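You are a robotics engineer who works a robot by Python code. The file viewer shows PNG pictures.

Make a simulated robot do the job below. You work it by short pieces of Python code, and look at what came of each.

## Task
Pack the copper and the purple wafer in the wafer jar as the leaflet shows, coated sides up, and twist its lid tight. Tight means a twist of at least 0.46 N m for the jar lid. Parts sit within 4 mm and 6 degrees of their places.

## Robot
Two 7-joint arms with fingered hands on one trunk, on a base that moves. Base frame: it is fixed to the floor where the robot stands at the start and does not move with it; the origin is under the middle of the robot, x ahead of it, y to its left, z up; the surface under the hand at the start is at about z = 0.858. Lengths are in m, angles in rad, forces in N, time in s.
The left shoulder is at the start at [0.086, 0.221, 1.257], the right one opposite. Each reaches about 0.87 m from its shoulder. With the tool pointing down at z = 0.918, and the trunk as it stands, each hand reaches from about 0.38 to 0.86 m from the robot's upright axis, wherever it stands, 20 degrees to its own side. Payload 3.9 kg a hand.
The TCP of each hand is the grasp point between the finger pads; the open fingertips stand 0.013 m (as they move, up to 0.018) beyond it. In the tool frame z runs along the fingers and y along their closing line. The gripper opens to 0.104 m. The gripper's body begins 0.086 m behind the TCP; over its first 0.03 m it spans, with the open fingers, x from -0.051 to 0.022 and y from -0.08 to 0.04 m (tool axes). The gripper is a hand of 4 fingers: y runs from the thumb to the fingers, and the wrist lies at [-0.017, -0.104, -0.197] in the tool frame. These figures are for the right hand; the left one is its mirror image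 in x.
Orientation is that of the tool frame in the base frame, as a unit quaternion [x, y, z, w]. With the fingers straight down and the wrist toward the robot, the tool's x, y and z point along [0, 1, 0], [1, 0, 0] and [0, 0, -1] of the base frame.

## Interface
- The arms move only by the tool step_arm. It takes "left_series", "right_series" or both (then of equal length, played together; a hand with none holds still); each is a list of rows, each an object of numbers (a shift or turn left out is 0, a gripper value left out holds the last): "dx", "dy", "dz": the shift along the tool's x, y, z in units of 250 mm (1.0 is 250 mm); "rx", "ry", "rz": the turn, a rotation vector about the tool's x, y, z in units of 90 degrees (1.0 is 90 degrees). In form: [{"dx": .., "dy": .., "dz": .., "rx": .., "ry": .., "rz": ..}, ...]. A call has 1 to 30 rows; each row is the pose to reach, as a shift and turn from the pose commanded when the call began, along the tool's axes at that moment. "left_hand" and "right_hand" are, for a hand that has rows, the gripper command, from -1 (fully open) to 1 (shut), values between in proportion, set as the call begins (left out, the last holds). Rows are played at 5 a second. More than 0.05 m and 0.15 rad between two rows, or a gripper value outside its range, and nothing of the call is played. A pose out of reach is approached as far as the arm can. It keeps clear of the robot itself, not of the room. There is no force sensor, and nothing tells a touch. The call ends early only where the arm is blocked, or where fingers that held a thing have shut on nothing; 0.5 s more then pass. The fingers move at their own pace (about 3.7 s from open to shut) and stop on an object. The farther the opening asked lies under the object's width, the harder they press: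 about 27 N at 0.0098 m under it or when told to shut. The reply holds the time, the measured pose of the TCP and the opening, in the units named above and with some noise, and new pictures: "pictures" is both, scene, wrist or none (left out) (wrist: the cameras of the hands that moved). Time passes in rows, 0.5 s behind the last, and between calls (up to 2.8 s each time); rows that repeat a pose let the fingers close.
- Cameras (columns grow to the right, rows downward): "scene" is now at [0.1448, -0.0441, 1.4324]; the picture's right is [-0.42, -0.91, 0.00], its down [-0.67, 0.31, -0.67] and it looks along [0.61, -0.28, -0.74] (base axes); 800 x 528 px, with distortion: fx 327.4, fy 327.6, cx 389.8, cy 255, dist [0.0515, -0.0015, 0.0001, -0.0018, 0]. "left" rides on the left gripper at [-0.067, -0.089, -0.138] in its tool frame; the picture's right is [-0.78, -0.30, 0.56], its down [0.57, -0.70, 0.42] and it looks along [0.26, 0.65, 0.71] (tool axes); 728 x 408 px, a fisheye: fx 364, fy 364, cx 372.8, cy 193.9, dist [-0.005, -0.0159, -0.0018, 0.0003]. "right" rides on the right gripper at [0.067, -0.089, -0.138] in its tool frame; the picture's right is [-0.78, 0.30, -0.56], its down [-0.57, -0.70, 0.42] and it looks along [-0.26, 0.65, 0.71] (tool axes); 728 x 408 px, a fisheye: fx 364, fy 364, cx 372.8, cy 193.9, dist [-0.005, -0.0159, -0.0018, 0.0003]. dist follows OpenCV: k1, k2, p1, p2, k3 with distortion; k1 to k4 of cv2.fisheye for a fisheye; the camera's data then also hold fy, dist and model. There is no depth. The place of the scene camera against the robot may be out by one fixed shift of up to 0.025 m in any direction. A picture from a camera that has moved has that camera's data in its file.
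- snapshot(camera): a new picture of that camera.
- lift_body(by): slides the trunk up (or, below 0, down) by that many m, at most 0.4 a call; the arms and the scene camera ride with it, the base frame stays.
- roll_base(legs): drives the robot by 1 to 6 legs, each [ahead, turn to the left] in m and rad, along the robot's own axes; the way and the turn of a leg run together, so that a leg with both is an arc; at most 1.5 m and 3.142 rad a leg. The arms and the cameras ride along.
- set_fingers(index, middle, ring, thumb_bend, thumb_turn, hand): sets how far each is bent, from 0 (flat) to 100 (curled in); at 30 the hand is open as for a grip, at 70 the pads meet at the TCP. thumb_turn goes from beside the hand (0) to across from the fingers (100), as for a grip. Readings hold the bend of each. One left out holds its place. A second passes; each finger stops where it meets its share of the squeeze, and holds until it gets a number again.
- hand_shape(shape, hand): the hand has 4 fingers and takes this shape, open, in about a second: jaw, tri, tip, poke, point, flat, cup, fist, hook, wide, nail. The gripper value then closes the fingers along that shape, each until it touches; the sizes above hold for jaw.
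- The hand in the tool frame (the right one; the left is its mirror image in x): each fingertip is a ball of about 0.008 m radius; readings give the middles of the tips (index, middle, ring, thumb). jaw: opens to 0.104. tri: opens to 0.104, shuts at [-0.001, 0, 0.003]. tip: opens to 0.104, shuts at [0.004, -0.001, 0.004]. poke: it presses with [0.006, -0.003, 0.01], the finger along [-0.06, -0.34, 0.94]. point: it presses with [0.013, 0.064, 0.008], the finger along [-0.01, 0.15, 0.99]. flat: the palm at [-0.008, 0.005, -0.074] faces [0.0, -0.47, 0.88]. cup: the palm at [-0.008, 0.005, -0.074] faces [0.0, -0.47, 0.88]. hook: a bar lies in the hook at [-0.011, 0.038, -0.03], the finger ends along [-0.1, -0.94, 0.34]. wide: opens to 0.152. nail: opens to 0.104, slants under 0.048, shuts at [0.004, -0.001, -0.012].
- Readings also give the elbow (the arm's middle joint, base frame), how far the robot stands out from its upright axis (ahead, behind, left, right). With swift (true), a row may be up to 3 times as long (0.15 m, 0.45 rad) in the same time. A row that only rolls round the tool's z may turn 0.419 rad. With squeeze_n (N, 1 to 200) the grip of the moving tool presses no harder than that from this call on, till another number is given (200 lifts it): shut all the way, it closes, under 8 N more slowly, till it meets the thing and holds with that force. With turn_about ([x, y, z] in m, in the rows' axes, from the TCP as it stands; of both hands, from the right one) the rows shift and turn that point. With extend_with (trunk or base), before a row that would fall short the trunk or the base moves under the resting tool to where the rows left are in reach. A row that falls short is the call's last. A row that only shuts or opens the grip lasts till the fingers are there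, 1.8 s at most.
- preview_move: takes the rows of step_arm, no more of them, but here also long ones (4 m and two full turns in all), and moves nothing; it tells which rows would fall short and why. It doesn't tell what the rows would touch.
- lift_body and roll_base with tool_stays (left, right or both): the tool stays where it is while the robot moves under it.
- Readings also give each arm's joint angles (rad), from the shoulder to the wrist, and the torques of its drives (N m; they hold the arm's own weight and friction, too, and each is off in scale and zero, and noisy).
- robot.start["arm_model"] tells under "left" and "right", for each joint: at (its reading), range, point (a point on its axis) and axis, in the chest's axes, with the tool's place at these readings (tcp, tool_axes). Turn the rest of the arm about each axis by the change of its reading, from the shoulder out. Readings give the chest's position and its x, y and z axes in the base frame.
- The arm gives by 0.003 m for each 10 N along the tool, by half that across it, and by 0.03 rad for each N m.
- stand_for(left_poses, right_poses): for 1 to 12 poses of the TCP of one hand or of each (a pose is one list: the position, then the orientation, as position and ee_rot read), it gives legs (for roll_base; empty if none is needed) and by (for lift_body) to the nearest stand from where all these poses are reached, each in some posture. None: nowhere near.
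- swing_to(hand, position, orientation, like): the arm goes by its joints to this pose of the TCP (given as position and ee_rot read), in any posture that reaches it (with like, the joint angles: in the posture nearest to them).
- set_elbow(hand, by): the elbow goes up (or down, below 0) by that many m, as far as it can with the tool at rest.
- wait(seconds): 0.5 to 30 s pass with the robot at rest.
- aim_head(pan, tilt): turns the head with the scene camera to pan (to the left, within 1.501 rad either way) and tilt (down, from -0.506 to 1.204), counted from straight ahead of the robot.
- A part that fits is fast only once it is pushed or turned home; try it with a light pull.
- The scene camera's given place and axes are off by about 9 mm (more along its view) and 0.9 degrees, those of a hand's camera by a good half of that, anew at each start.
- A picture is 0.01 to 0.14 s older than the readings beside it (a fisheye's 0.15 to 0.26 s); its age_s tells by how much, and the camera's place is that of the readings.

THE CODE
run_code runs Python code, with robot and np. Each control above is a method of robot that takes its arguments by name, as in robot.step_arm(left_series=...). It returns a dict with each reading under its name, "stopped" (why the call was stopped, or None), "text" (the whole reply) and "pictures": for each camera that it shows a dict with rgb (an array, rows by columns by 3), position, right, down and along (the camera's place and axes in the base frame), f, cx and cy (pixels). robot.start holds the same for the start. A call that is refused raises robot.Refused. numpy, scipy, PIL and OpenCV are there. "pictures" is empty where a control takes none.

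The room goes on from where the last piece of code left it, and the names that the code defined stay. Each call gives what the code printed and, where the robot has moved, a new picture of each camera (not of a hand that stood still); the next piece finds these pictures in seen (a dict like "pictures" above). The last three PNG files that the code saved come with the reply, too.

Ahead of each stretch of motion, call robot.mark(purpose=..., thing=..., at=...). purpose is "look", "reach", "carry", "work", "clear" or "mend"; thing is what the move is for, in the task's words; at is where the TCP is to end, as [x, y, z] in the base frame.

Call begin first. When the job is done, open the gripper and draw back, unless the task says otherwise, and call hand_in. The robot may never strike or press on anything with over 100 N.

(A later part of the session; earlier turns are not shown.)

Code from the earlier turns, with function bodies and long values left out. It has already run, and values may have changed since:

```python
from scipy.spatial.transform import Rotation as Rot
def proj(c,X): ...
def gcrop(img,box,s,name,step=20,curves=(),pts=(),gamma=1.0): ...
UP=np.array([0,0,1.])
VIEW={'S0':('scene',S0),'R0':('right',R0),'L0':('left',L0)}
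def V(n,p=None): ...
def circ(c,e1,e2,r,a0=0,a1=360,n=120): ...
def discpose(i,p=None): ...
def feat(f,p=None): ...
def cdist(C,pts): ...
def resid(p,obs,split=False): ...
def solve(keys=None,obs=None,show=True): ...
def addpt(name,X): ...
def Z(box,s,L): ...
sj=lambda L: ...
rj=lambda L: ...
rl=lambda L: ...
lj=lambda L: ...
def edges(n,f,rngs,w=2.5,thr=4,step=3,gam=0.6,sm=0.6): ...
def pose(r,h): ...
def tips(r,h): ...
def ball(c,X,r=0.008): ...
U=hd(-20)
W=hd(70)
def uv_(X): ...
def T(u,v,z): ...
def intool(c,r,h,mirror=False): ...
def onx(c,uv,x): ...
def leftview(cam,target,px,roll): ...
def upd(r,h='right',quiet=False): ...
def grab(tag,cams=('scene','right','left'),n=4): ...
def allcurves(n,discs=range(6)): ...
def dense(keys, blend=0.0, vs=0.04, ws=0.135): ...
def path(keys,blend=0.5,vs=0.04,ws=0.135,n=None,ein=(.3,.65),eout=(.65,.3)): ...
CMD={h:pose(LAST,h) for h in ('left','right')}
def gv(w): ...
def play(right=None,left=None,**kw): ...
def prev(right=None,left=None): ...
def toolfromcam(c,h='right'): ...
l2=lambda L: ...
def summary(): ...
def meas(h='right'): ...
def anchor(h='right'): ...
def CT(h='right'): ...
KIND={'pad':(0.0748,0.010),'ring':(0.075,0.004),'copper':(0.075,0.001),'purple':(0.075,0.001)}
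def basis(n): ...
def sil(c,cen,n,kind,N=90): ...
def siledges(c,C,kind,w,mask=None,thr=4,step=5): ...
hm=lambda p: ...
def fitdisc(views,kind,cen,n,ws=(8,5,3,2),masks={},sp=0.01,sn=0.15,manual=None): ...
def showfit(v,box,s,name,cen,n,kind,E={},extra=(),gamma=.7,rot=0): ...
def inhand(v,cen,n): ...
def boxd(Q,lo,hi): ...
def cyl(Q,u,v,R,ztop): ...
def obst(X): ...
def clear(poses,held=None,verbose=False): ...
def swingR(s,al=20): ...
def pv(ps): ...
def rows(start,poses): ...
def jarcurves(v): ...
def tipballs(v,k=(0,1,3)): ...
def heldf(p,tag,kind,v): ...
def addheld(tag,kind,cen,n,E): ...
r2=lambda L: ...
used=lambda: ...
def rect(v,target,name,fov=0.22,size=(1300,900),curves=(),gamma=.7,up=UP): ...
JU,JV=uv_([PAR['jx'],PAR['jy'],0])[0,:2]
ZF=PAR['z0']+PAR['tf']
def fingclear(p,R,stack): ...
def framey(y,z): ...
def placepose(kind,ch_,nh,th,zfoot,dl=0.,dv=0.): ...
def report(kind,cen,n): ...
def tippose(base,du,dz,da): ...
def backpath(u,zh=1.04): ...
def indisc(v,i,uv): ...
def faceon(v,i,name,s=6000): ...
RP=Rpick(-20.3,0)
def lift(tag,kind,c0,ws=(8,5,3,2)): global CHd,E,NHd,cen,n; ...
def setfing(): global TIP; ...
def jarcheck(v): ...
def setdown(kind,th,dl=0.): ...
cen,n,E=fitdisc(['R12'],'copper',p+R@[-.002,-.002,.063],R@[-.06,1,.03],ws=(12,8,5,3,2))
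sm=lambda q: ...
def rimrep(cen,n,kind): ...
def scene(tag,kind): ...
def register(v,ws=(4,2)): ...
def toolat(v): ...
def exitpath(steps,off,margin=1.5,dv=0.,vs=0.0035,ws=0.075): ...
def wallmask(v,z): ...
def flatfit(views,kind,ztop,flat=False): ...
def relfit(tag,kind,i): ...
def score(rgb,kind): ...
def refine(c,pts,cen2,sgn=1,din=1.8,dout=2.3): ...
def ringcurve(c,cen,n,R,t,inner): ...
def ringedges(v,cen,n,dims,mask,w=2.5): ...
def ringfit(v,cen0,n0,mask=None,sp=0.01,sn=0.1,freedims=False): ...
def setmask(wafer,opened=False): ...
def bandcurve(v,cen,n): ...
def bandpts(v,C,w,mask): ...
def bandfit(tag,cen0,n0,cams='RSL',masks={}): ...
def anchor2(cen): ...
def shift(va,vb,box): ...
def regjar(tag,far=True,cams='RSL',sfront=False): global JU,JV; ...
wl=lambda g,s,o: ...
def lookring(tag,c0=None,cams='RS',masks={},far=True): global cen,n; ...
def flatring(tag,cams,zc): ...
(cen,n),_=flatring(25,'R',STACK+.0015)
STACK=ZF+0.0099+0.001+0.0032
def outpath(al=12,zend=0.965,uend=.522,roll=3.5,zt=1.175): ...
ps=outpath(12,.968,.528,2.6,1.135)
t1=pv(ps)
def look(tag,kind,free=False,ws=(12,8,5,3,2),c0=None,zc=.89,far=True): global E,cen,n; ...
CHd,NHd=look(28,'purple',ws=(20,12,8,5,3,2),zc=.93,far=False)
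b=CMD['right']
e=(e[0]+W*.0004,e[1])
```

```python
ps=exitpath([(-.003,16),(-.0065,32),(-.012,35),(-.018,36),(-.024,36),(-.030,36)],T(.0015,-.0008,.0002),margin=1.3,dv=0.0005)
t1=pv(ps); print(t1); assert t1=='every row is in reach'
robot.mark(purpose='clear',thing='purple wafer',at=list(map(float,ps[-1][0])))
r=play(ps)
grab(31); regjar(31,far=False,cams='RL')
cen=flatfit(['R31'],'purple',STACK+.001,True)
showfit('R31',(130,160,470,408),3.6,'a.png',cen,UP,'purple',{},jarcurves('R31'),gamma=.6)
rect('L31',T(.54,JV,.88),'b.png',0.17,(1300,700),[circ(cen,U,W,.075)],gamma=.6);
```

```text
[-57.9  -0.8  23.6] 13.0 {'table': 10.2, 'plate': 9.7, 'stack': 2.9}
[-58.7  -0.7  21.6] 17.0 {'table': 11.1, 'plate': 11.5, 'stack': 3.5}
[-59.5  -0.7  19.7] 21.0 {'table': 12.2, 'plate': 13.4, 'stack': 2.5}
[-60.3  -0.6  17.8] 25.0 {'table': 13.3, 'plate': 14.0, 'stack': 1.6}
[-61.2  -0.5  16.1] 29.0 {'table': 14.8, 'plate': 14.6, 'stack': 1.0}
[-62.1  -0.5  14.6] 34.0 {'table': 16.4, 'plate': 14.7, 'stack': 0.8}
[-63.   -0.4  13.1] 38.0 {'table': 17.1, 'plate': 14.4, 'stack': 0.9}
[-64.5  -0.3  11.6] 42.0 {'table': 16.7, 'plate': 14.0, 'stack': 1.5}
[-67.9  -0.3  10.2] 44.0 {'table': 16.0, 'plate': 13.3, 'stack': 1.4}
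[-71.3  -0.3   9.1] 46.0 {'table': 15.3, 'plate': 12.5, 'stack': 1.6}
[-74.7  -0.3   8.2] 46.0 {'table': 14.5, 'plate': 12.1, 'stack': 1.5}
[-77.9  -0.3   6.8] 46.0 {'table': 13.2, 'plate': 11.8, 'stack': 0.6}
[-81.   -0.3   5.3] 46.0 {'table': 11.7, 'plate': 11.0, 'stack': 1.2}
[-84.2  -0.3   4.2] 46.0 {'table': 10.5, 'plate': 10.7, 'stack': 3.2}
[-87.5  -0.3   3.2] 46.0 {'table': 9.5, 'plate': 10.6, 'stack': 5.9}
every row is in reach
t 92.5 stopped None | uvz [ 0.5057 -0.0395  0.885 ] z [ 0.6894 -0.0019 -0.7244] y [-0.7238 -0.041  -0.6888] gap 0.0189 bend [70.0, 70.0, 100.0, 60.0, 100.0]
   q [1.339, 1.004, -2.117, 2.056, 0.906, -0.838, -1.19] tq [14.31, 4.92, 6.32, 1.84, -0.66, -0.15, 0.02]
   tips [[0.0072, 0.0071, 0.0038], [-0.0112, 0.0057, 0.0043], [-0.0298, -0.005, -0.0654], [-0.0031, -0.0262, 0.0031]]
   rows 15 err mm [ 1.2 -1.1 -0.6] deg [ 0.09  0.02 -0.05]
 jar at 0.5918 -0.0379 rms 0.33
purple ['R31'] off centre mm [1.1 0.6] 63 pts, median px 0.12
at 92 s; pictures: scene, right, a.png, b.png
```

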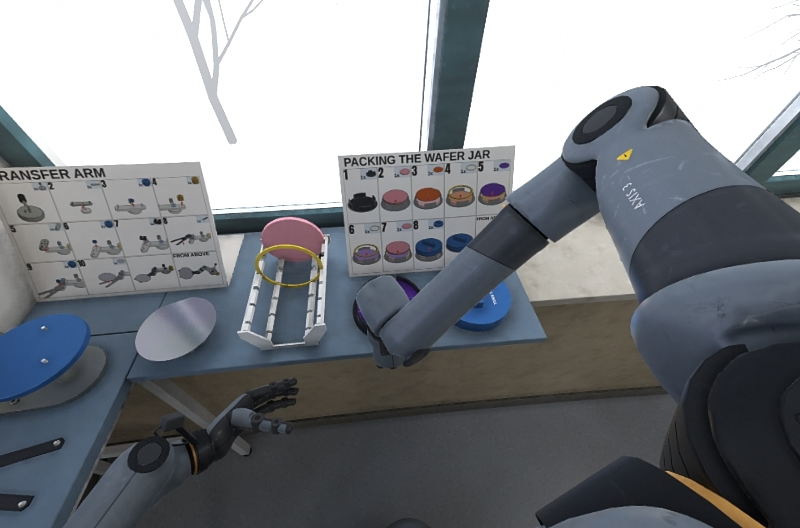

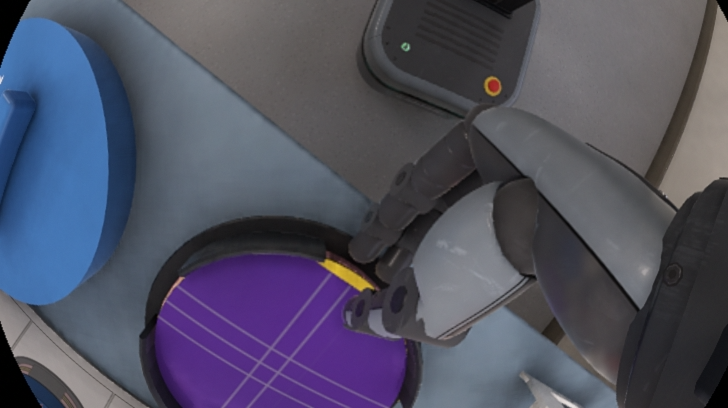

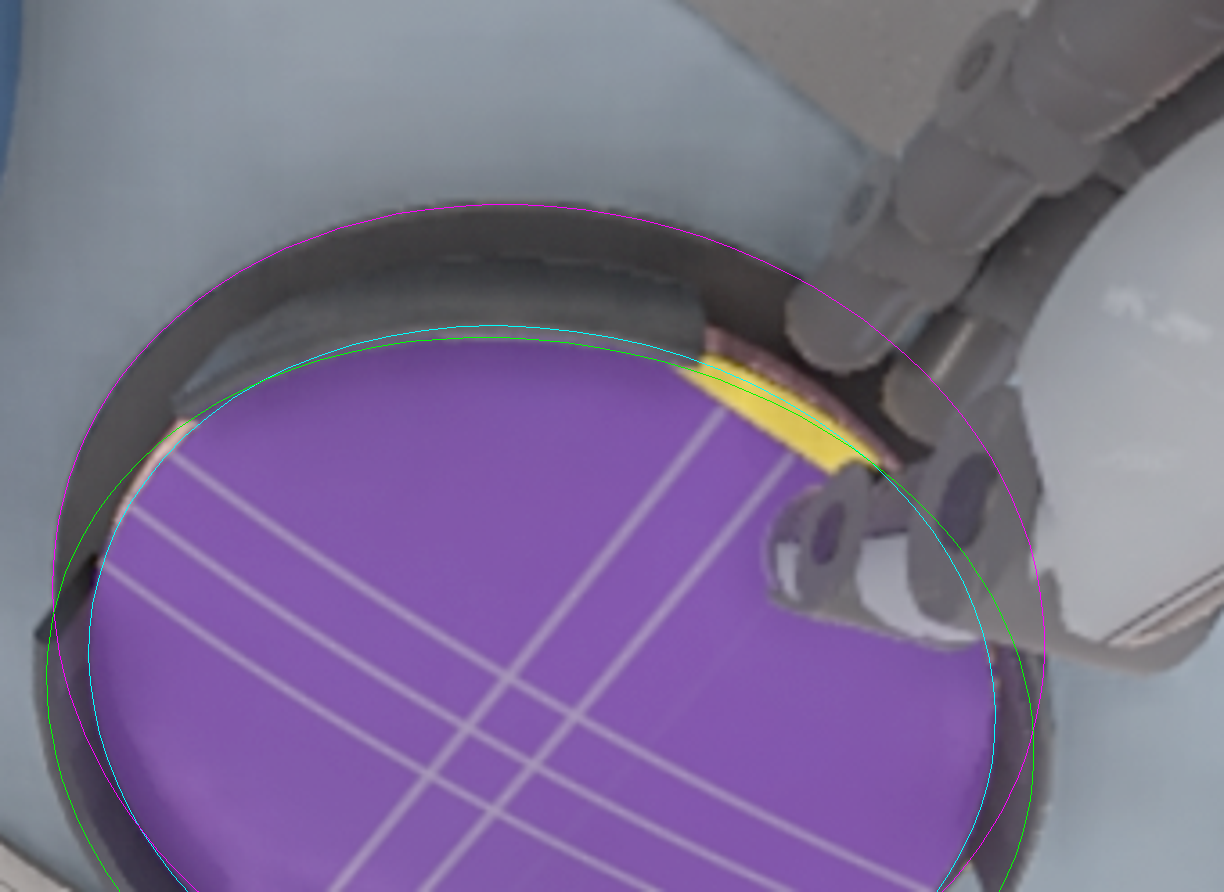

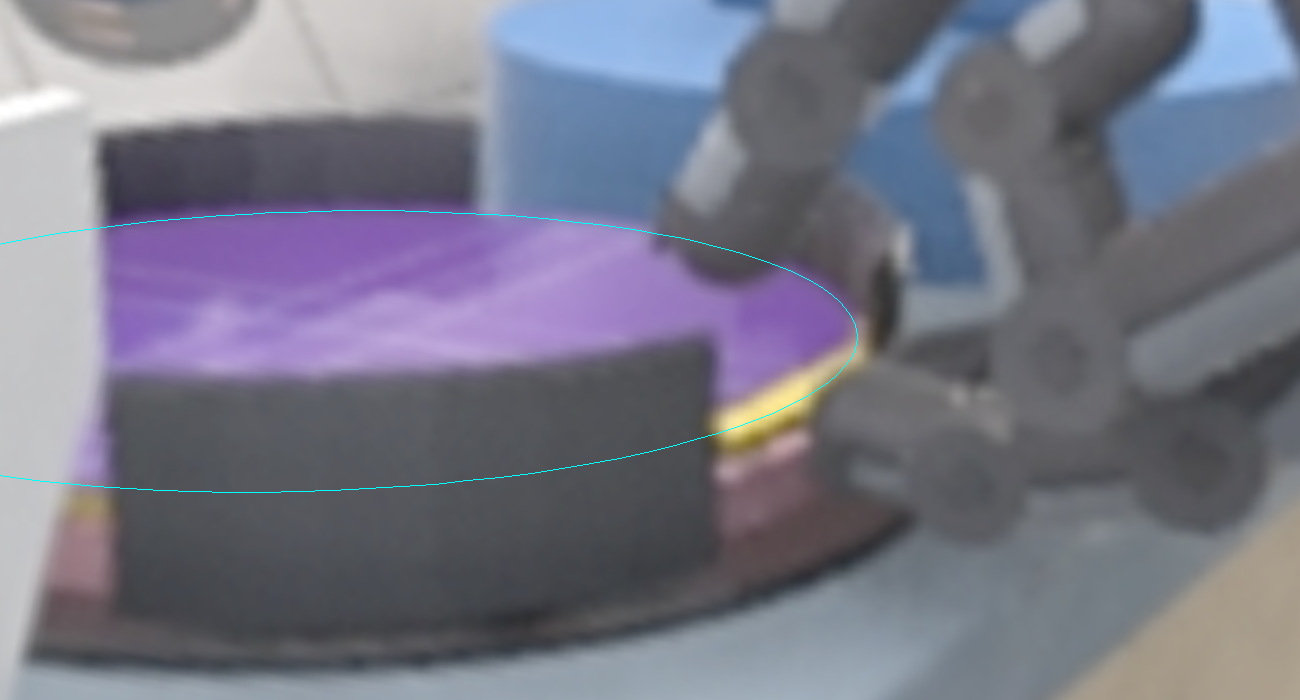

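```python
STACK=ZF+0.0099+0.001+0.0032+0.001
robot.mark(purpose='reach',thing='second yellow ring',at=list(map(float,T(.672,.187,1.0195))))
ps=backpath(.671,1.042); clear(ps); t1=pv(ps); print(t1)
assert t1=='every row is in reach'
r=play(ps,right_hand=gv(0.020))
grab(32); setmask(False,True)
print(uv_(toolat('R32')[0])); top=relfit(32,'ring',3)
a=VIEW['R17'][1]['rgb']; b_=VIEW['R32'][1]['rgb']; gcrop(((a.astype(int)+b_)//2).astype(np.uint8),(190,190,440,370),5,'b.png',0)
print('ring shift px vs first hover',shift('R17','R32',(262,232,335,275)))
```

```text
clearance mm,row {'rack': (77, 4), 'table': (22, 0), 'discs': (0, 24), 'leaflet': (120, 24), 'jar': (-9, 0), 'lid': (114, 0), 'left': (101, 0)} rows 25
every row is in reach
t 97.9 stopped None | uvz [0.6754 0.1852 1.0407] z [ 0.0016 -0.0012 -1.    ] y [ 1.     -0.0036  0.0016] gap 0.018 bend [63.0, 62.0, 95.0, 63.0, 100.0]
   q [1.286, 0.592, -1.478, 1.396, 0.761, -1.244, 1.646] tq [19.49, 5.08, 9.22, 0.83, -1.47, -0.08, 0.16]
   tips [[0.008, 0.0178, 0.0042], [-0.0106, 0.0167, 0.0042], [-0.03, -0.0071, -0.054], [-0.001, -0.0192, 0.0033]]
   rows 25 err mm [ 4.4 -1.8 -1.3] deg [-0.07 -0.09  0.1 ]
[[0.6744 0.1859 1.0397]]
  R32 75 pts, median 0.23 outliers 3
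in hand mm [-0.7 -2.5 93.7] sag deg 0.2 roll deg -0.0
top in tool mm [-0.7 -2.8 18.7] world [[0.6721 0.1853 0.9459]]
ring shift px vs first hover [-7.83  0.57]
at 98 s; pictures: scene, right, a.png, b.png
```

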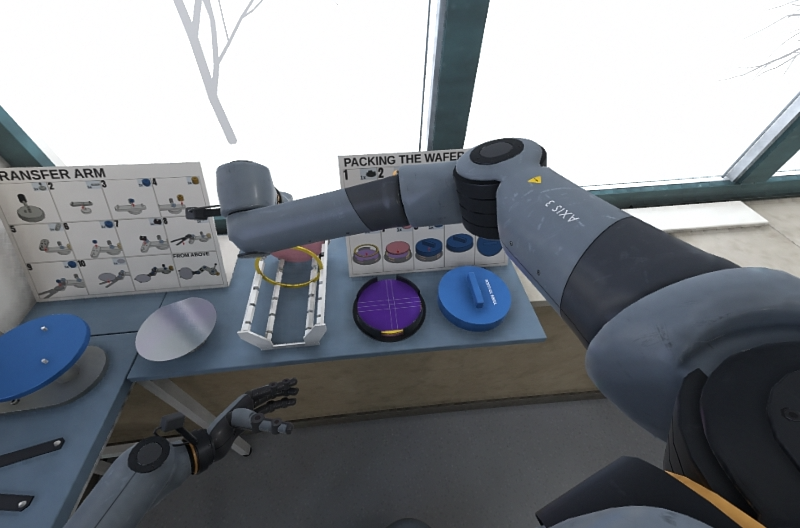

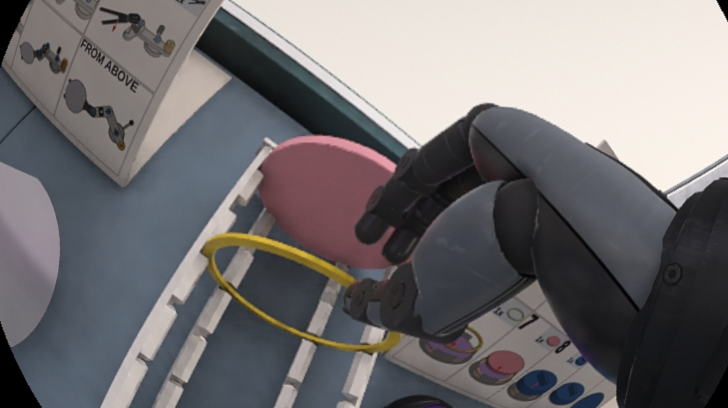

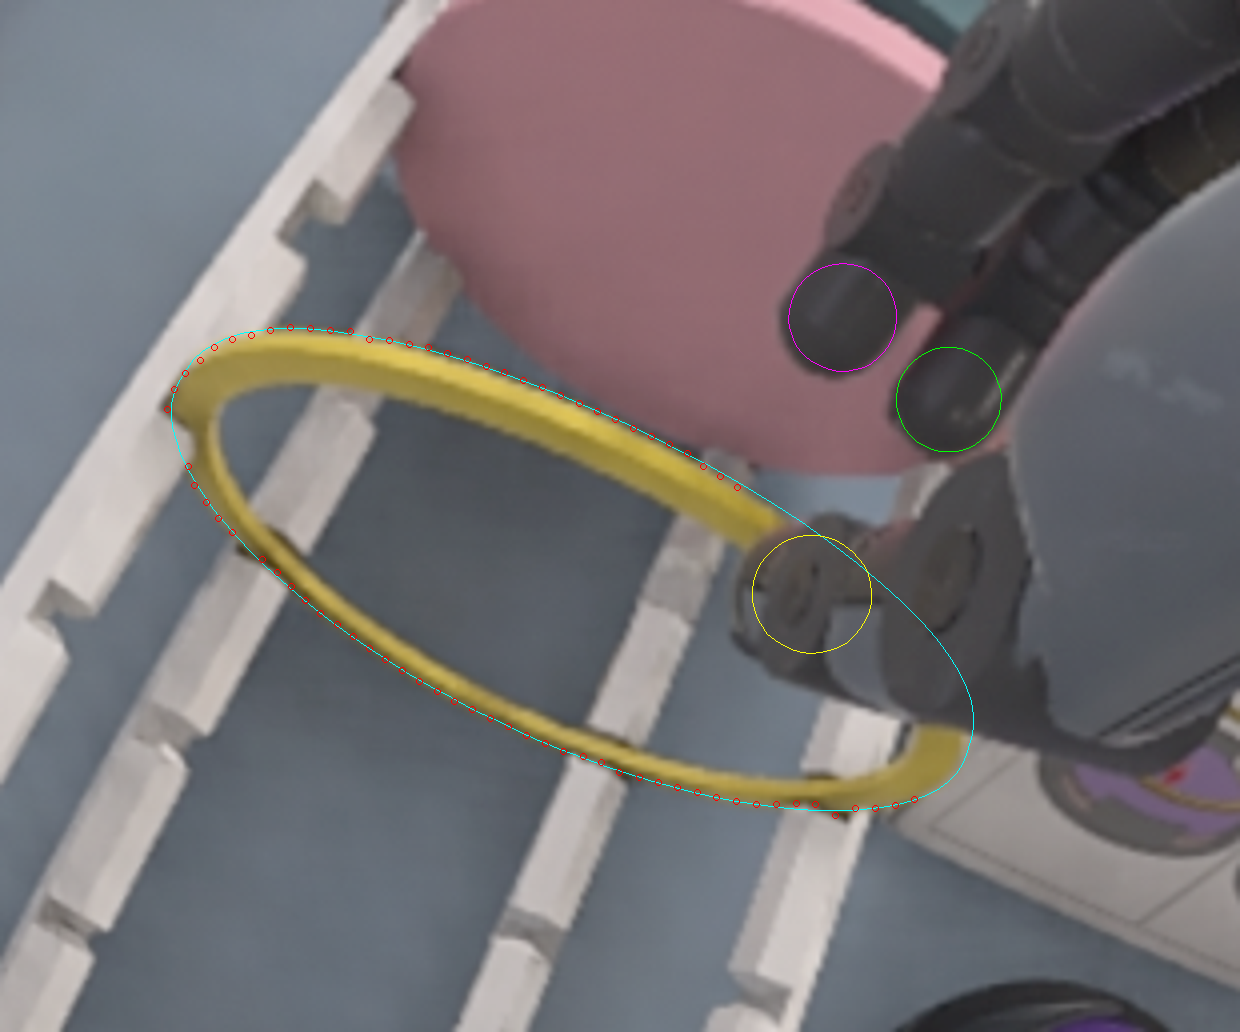

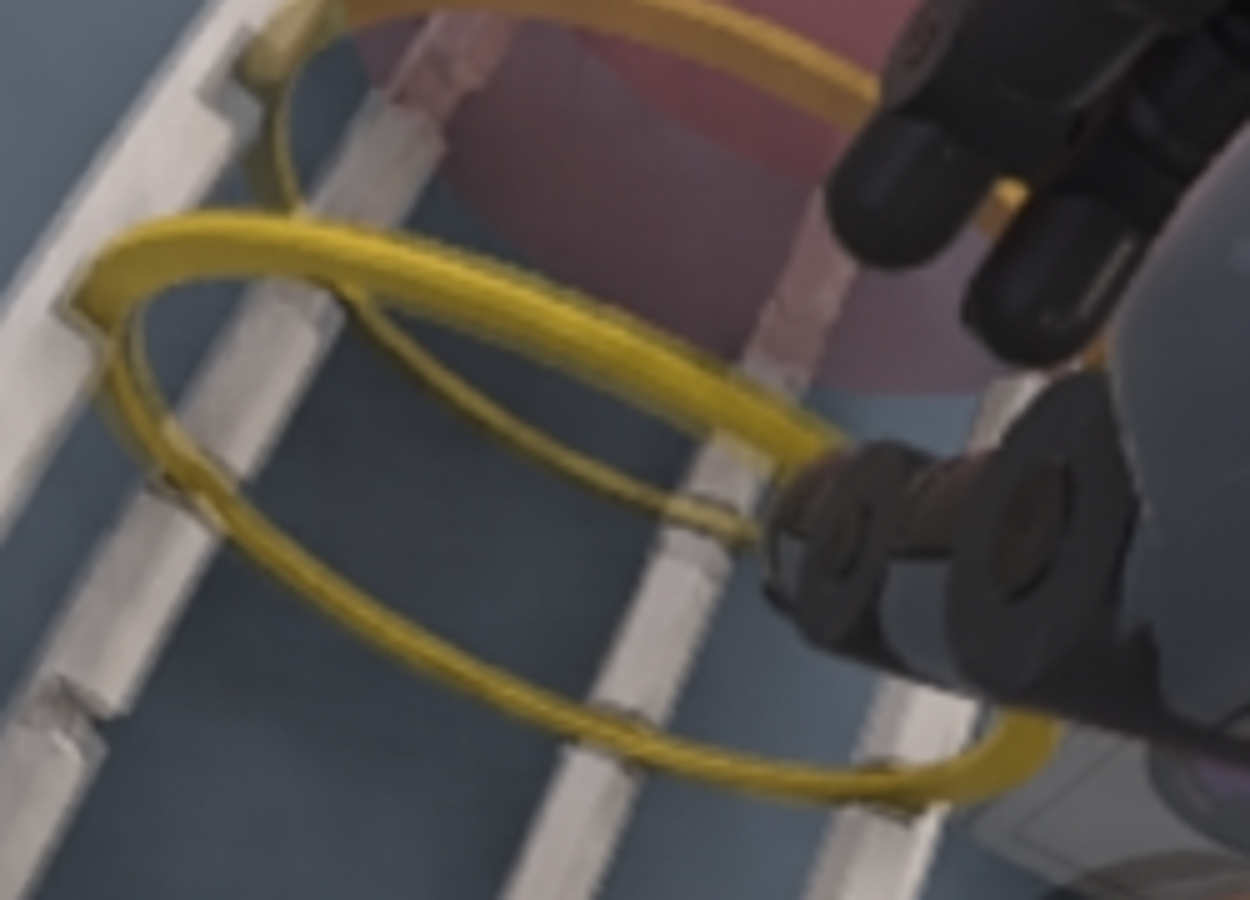

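```python
r=play(path([CMD['right'],(T(.6678,.1882,1.0207),RP)],vs=0.02,ein=(.5,),eout=(.7,.3,.1)))
grab(33,('right',)); top=relfit(33,'ring',3); print(uv_(toolat('R33')[0])); top1=relfit(18,'ring',2)
a=VIEW['R18'][1]['rgb']; b_=VIEW['R33'][1]['rgb']; gcrop(((a.astype(int)+b_)//2).astype(np.uint8),(190,190,440,370),5,'a.png',0)
```

```text
t 98.9 stopped None | uvz [0.6693 0.1854 1.0185] z [-0.0012 -0.0016 -1.    ] y [ 1.     -0.0036 -0.0011] gap 0.018 bend [63.0, 62.0, 95.0, 63.0, 100.0]
   q [1.255, 0.567, -1.492, 1.374, 0.728, -1.223, 1.667] tq [19.3, 4.35, 8.86, 0.85, -1.45, -0.01, 0.17]
   tips [[0.008, 0.0178, 0.0042], [-0.0106, 0.0167, 0.0042], [-0.03, -0.0071, -0.054], [-0.001, -0.0192, 0.0033]]
   rows 4 err mm [ 1.5 -2.8 -2.2] deg [-0.09  0.07  0.1 ]
  R33 73 pts, median 0.21 outliers 4
in hand mm [-1.4  1.4 74.5] sag deg 0.3 roll deg -0.1
top in tool mm [-1.4  1.  -0.5] world [[0.6722 0.186  0.9447]]
[[0.6707 0.1874 1.0191]]
  R18 75 pts, median 0.38 outliers 6
in hand mm [-2.3 -0.7 74.5] sag deg 0.2 roll deg 0.5
top in tool mm [-2.4 -0.9 -0.5] world [[0.6291 0.1855 0.9442]]
at 99 s; pictures: scene, right, a.png
```

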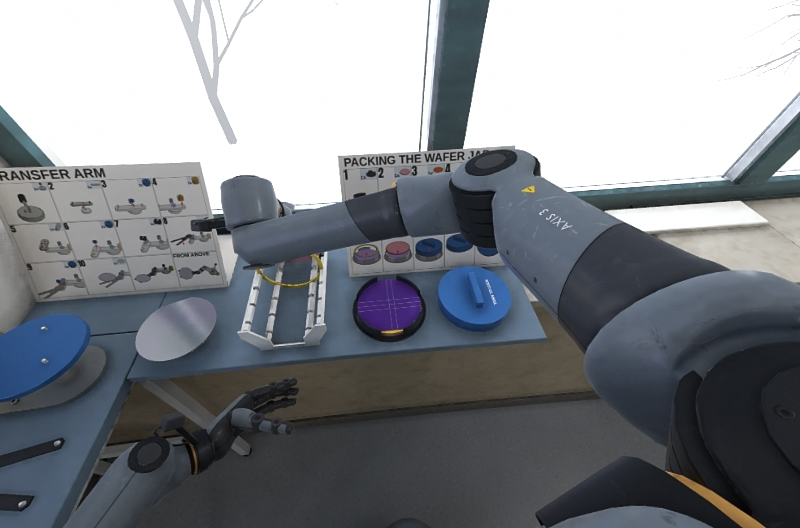

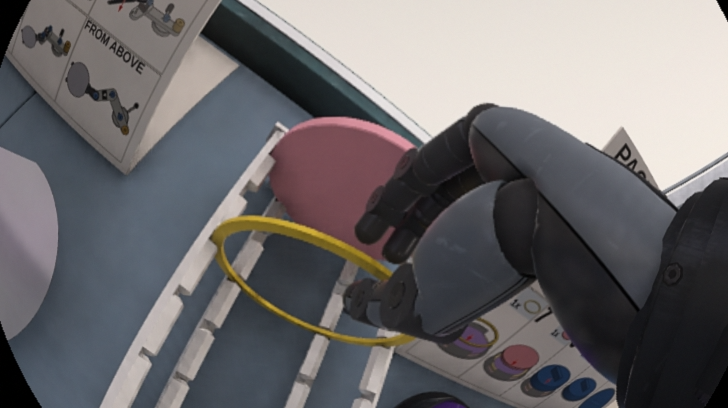

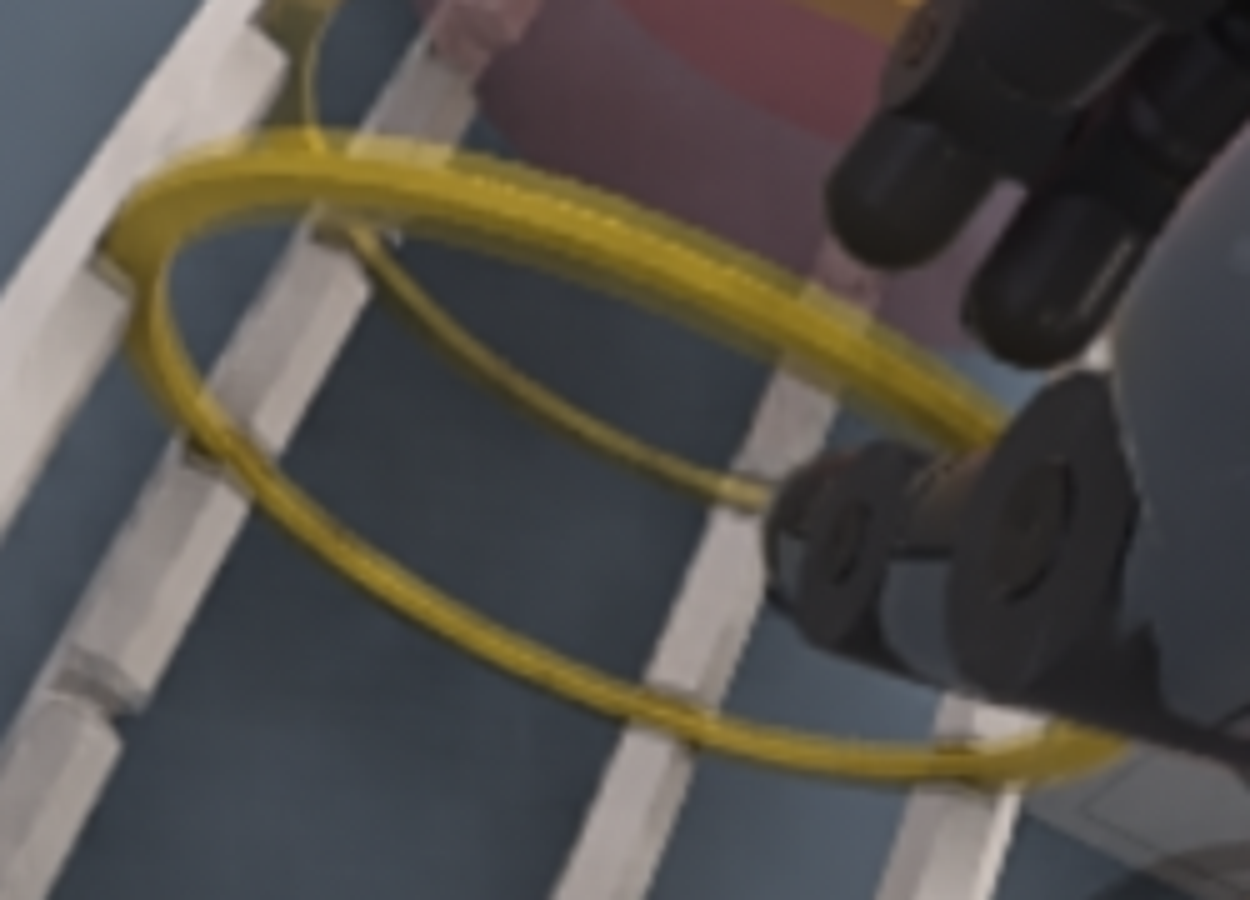

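```python
r=play([CMD['right']],right_hand=1.0,squeeze_n=8)
t=np.array(r['right_fingertips']); print(t[:2,1].mean()-t[3,1]); assert r['stopped'] is None and 0.0135<t[:2,1].mean()-t[3,1]<0.02
robot.mark(purpose='carry',thing='second yellow ring',at=list(map(float,T(.522,JV,.905))))
setmask(False)
lift(34,'ring',np.array([-.001,-.002,.0725]))
INRACK=[5]
ps=outpath(14,.962,.5165,2.5,1.145); clear(ps,(CHd,NHd)); print(pv(ps))
```

```text
t 101.1 stopped None | uvz [0.671  0.1859 1.0186] z [-0.0012 -0.0016 -1.    ] y [ 1.     -0.0036 -0.0011] gap 0.001 bend [70.0, 70.0, 100.0, 69.0, 100.0]
   q [1.255, 0.567, -1.492, 1.374, 0.726, -1.223, 1.665] tq [20.07, 4.34, 9.23, 1.47, -1.27, 0.04, 0.15]
   tips [[0.0069, 0.0071, 0.0023], [-0.0108, 0.0066, 0.0035], [-0.0303, -0.0062, -0.0635], [0.0003, -0.0081, 0.002]]
   rows 1 err mm [ 3.2 -2.3 -2.1] deg [-0.09  0.07  0.1 ]
0.01495
t 103.7 stopped None | uvz [0.6701 0.1886 1.1144] z [-0.0012 -0.0016 -1.    ] y [ 1.     -0.0036 -0.0011] gap 0.0009 bend [70.0, 70.0, 100.0, 69.0, 100.0]
   q [1.368, 0.653, -1.389, 1.492, 0.846, -1.365, 1.59] tq [20.44, 5.33, 9.92, 0.26, -1.4, -0.08, 0.09]
   tips [[0.0068, 0.007, 0.0043], [-0.0111, 0.0062, 0.0037], [-0.03, -0.0049, -0.0646], [0.0003, -0.0081, 0.002]]
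   rows 7 err mm [ 2.3  0.4 -1.3] deg [-0.09  0.07  0.1 ]
  R34 93 pts, median 0.39 outliers 1
in hand mm [-0.9 -3.1 72.2] sag deg -3.0 roll deg -4.7
clearance mm,row {'rack': (32, 0), 'table': (66, 26), 'discs': (82, 0), 'leaflet': (59, 26), 'jar': (36, 26), 'lid': (43, 21), 'left': (118, 25)} rows 27
every row is in reach
at 104 s; pictures: scene, right, a.png
```

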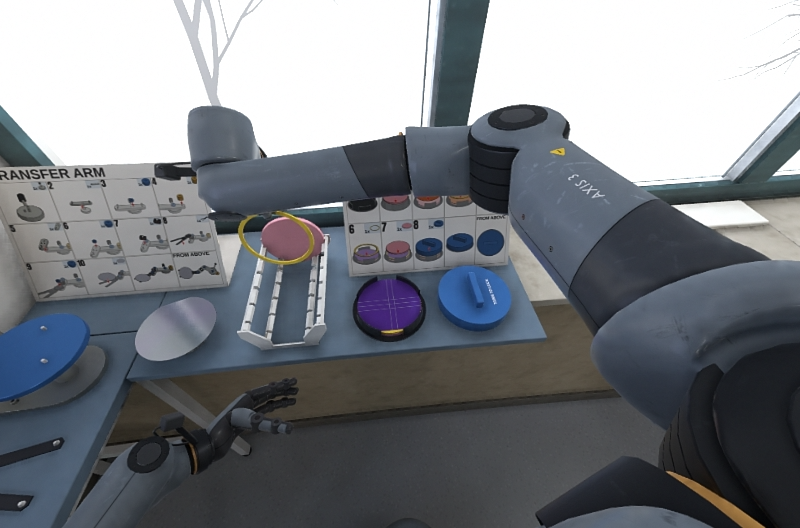

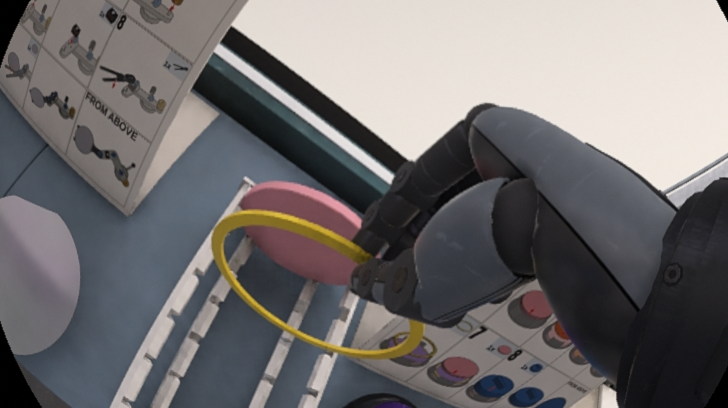

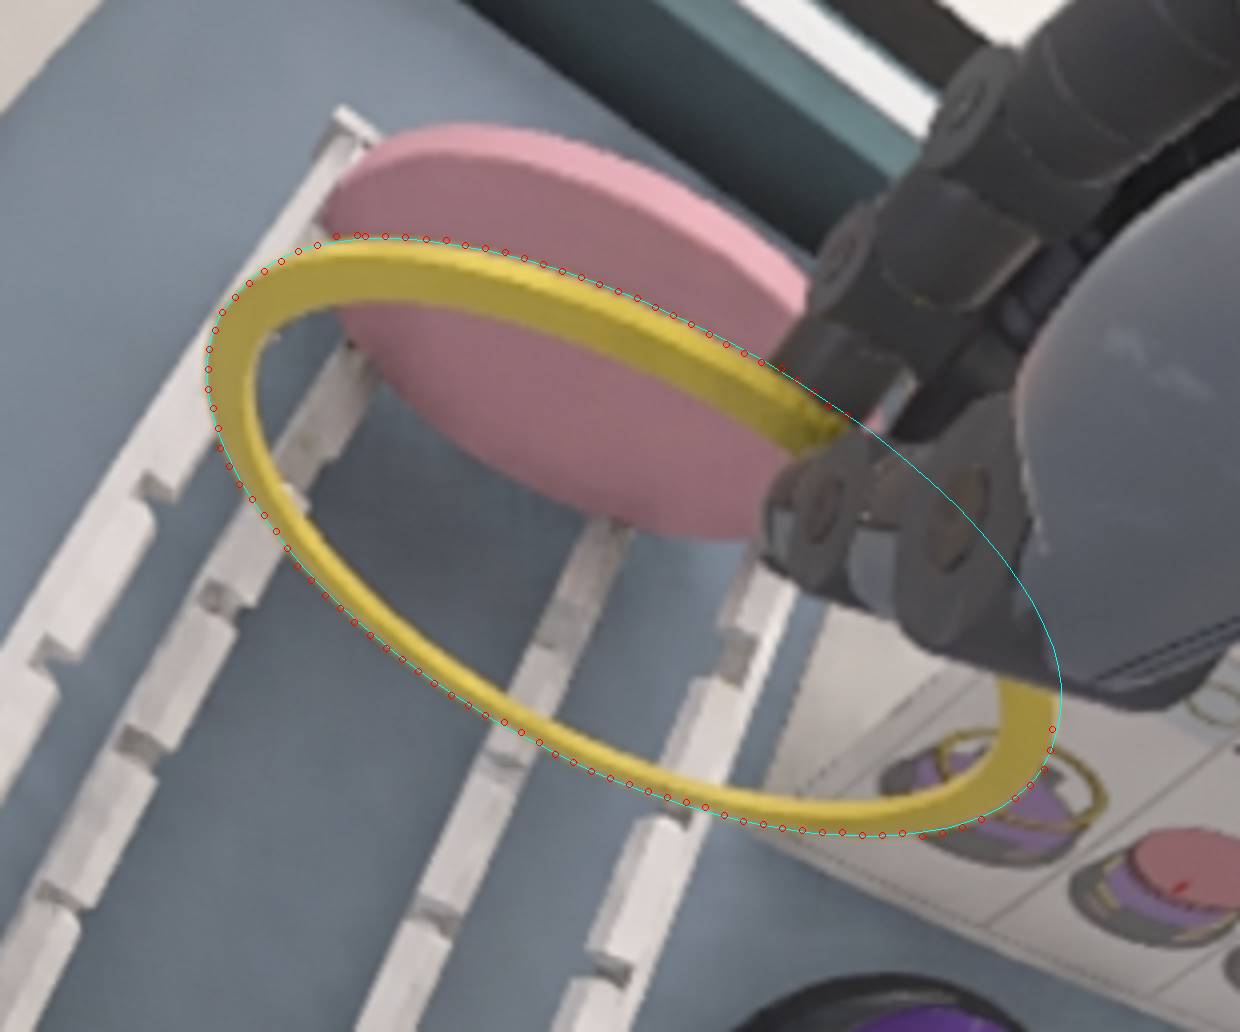

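```python
ps=outpath(13,.958,.5165,4.8,1.145); clear(ps,(CHd,NHd)); t1=pv(ps); print(t1); assert t1=='every row is in reach'
r=play(ps); print(r['right_elbow'])
grab(35); regjar(35,far=False); p,R=toolat('R35'); print('minus cmd',uv_(p-CMD['right'][0])*1000)
c_,n_,E_=fitdisc(['R35'],'ring',p+R@CHd,R@NHd,ws=(12,8,5,3)); n_*=np.sign(-n_[2])
bandfit(35,c_,n_,'R'); bandfit(35,c_,n_,'SL'); (cen,n),(CHd,NHd)=bandfit(35,c_,n_)
showfit('R35',(150,120,470,408),3.6,'a.png',cen,n,'ring',{},jarcurves('R35'),gamma=.6)
```

```text
clearance mm,row {'rack': (32, 0), 'table': (61, 26), 'discs': (82, 0), 'leaflet': (58, 25), 'jar': (34, 26), 'lid': (42, 21), 'left': (115, 25)} rows 27
every row is in reach
t 109.4 stopped None | uvz [ 0.5177 -0.0422  0.9545] z [ 0.9739 -0.0038 -0.2269] y [-0.2265 -0.082  -0.9706] gap 0.0 bend [70.0, 70.0, 100.0, 70.0, 100.0]
   q [1.288, 0.97, -2.217, 2.187, 0.22, -1.332, -0.735] tq [12.5, 3.95, 5.39, 2.72, -1.0, -0.64, 0.09]
   tips [[0.0061, 0.0075, 0.004], [-0.0111, 0.0062, 0.0037], [-0.03, -0.0049, -0.0646], [-0.0002, -0.0077, 0.003]]
   rows 27 err mm [ 1.2 -2.3 -3.5] deg [ 0.05  0.12 -0.03]
[0.3178, -0.3988, 1.3314]
 jar at 0.5917 -0.0376 rms 0.25
minus cmd [[ 2.0805 -0.9993  1.3171]]
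  R35 95 pts, median 0.34 outliers 2
  band {'R35': (85, 0.12)}
in hand mm [-0.3 -1.4 71.5] sag deg -1.4 roll deg -4.3
centre off jar mm [-3.2 -3.4 67.8] tilt,roll [11.8  0.3] foot [-5.1 -3.5 51.1] near [-2.  -3.3 81.6]
  band {'S35': (90, 0.14), 'L35': (71, 0.09)}
in hand mm [-0.6 -1.  70.5] sag deg -1.9 roll deg -3.6
centre off jar mm [-4.2 -3.1 67.6] tilt,roll [11.2  1.1] foot [-6.  -3.4 51.6] near [-3.1 -2.8 80.8]
  band {'R35': (85, 0.22), 'S35': (90, 0.15), 'L35': (71, 0.24)}
in hand mm [-0.4 -1.6 70.5] sag deg -1.5 roll deg -4.0
centre off jar mm [-4.1 -3.3 68.2] tilt,roll [11.6  0.7] foot [-6.  -3.5 51.7] near [-2.9 -3.1 81.8]
at 109 s; pictures: scene, right, a.png
```

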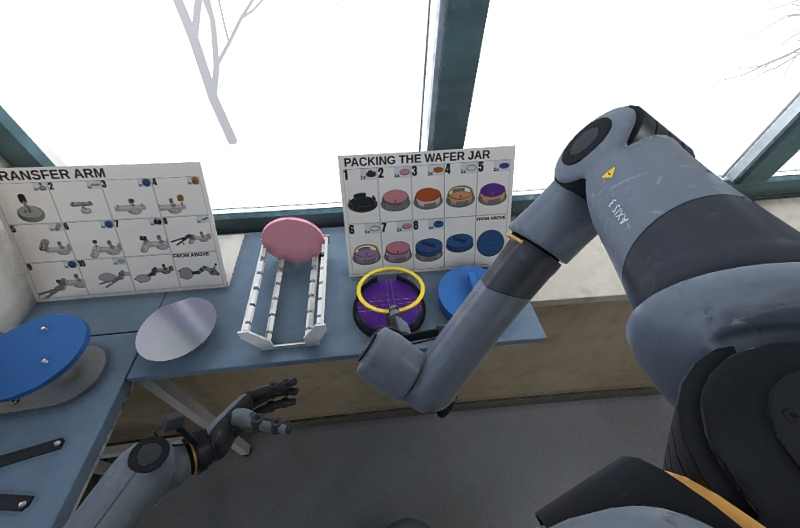

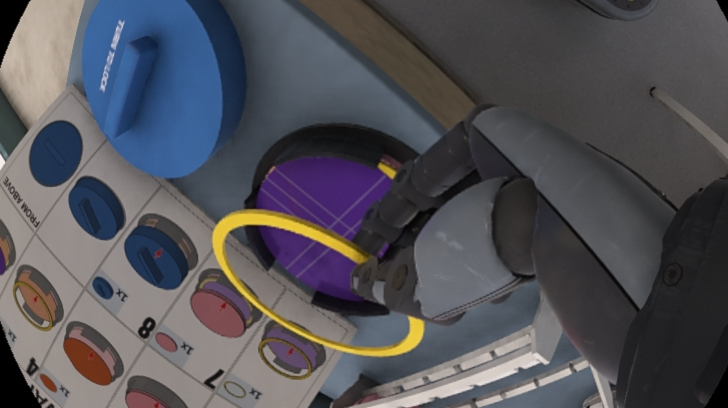

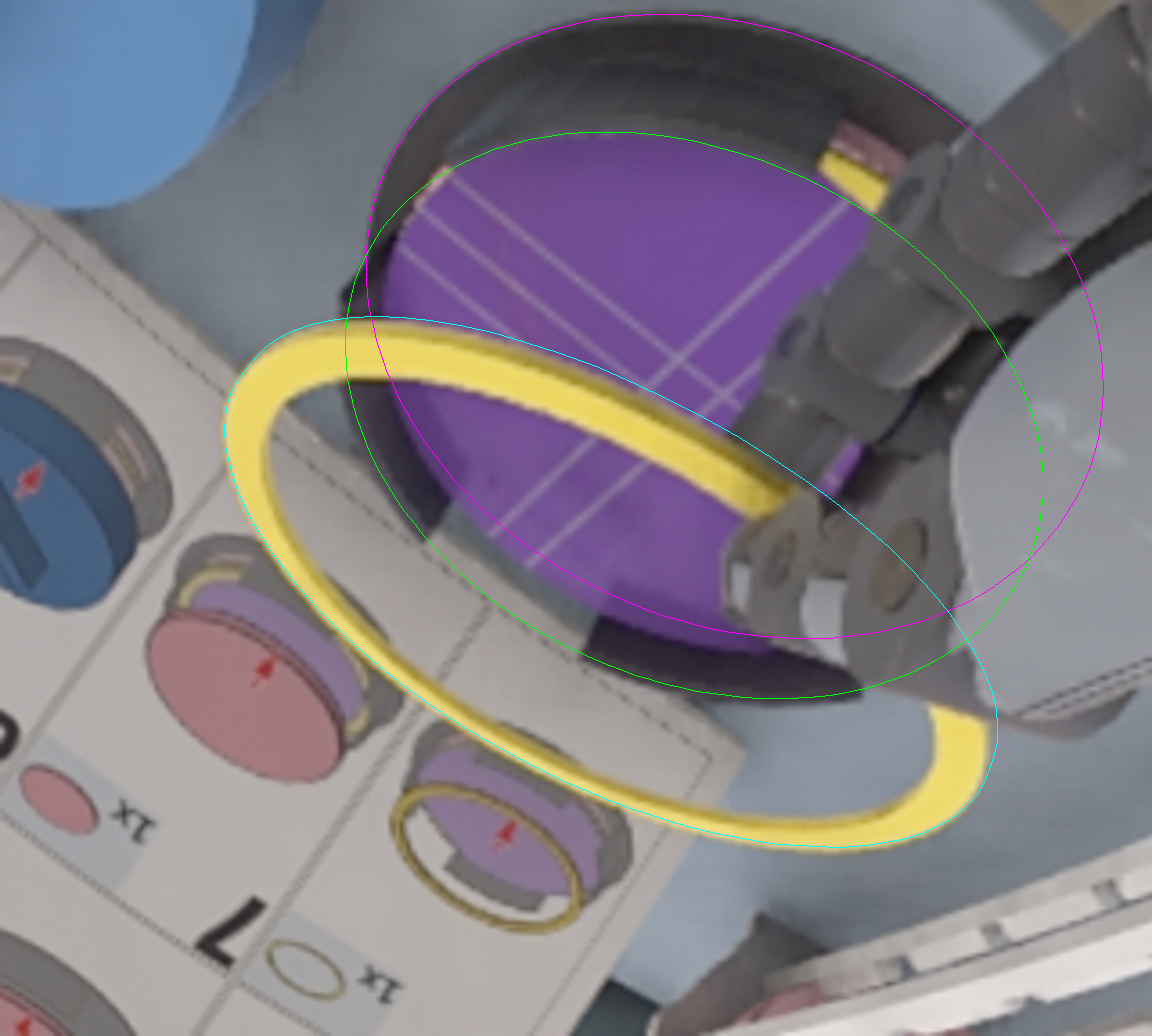

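```python
setfing()
b=CMD['right']; m=(b[0]+T(.0022,.0032,-.022),b[1]); e=(b[0]+T(.0028,.0032,-.0495),b[1])
r=play(path([b,m,e],vs=0.015,blend=.4,ein=(.5,),eout=(.7,.45,.25,.1)))
lookring(36); rimrep(cen,n,'ring')
```

```text
t 111.1 stopped None | uvz [ 0.5211 -0.0379  0.9074] z [ 0.9738 -0.0055 -0.2271] y [-0.2269 -0.0798 -0.9707] gap 0.0 bend [70.0, 70.0, 100.0, 70.0, 100.0]
   q [1.196, 0.866, -2.215, 2.023, 0.185, -1.286, -0.695] tq [12.4, 4.02, 5.49, 2.76, -0.87, -0.7, 0.04]
   tips [[0.0061, 0.0075, 0.004], [-0.0111, 0.0062, 0.0037], [-0.03, -0.0049, -0.0646], [-0.0002, -0.0077, 0.003]]
   rows 7 err mm [ 1.8 -1.2 -1.1] deg [ 0.15  0.13 -0.16]
 jar at 0.5918 -0.0379 rms 0.27
tool [ 0.5219 -0.0371  0.909 ] minus cmd mm [ 2.6 -0.5  0.5] {'table': 13.3, 'plate': 17.4, 'stack': 6.7}
  band {'R36': (85, 0.12), 'S36': (77, 0.22)}
in hand mm [-0.1 -1.4 71.2] sag deg -1.4 roll deg -4.4
centre off jar mm [-0.2  0.4 17.7] tilt,roll [11.7  0.4] foot [-2.1  0.3  1. ] near [ 1.1  0.5 31.4]
-160 r 73.9 over wall top 16.2 | -135 r 74.2 over wall top 12.8 | -108 r 74.6 over wall top 6.9 | -72 r 74.3 over wall top -2.5 | -45 r 73.6 over wall top -8.6 | -18 r 73.0 over wall top -12.5 | 18 r 73.2 over wall top -12.8 | 45 r 74.1 over wall top -9.3 | 72 r 75.1 over wall top -3.4 | 108 r 75.4 over wall top 6.0 | 135 r 74.9 over wall top 12.2 | 160 r 74.3 over wall top 15.9 |
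at 111 s; pictures: scene, right, a.png, b.png, c.png
```

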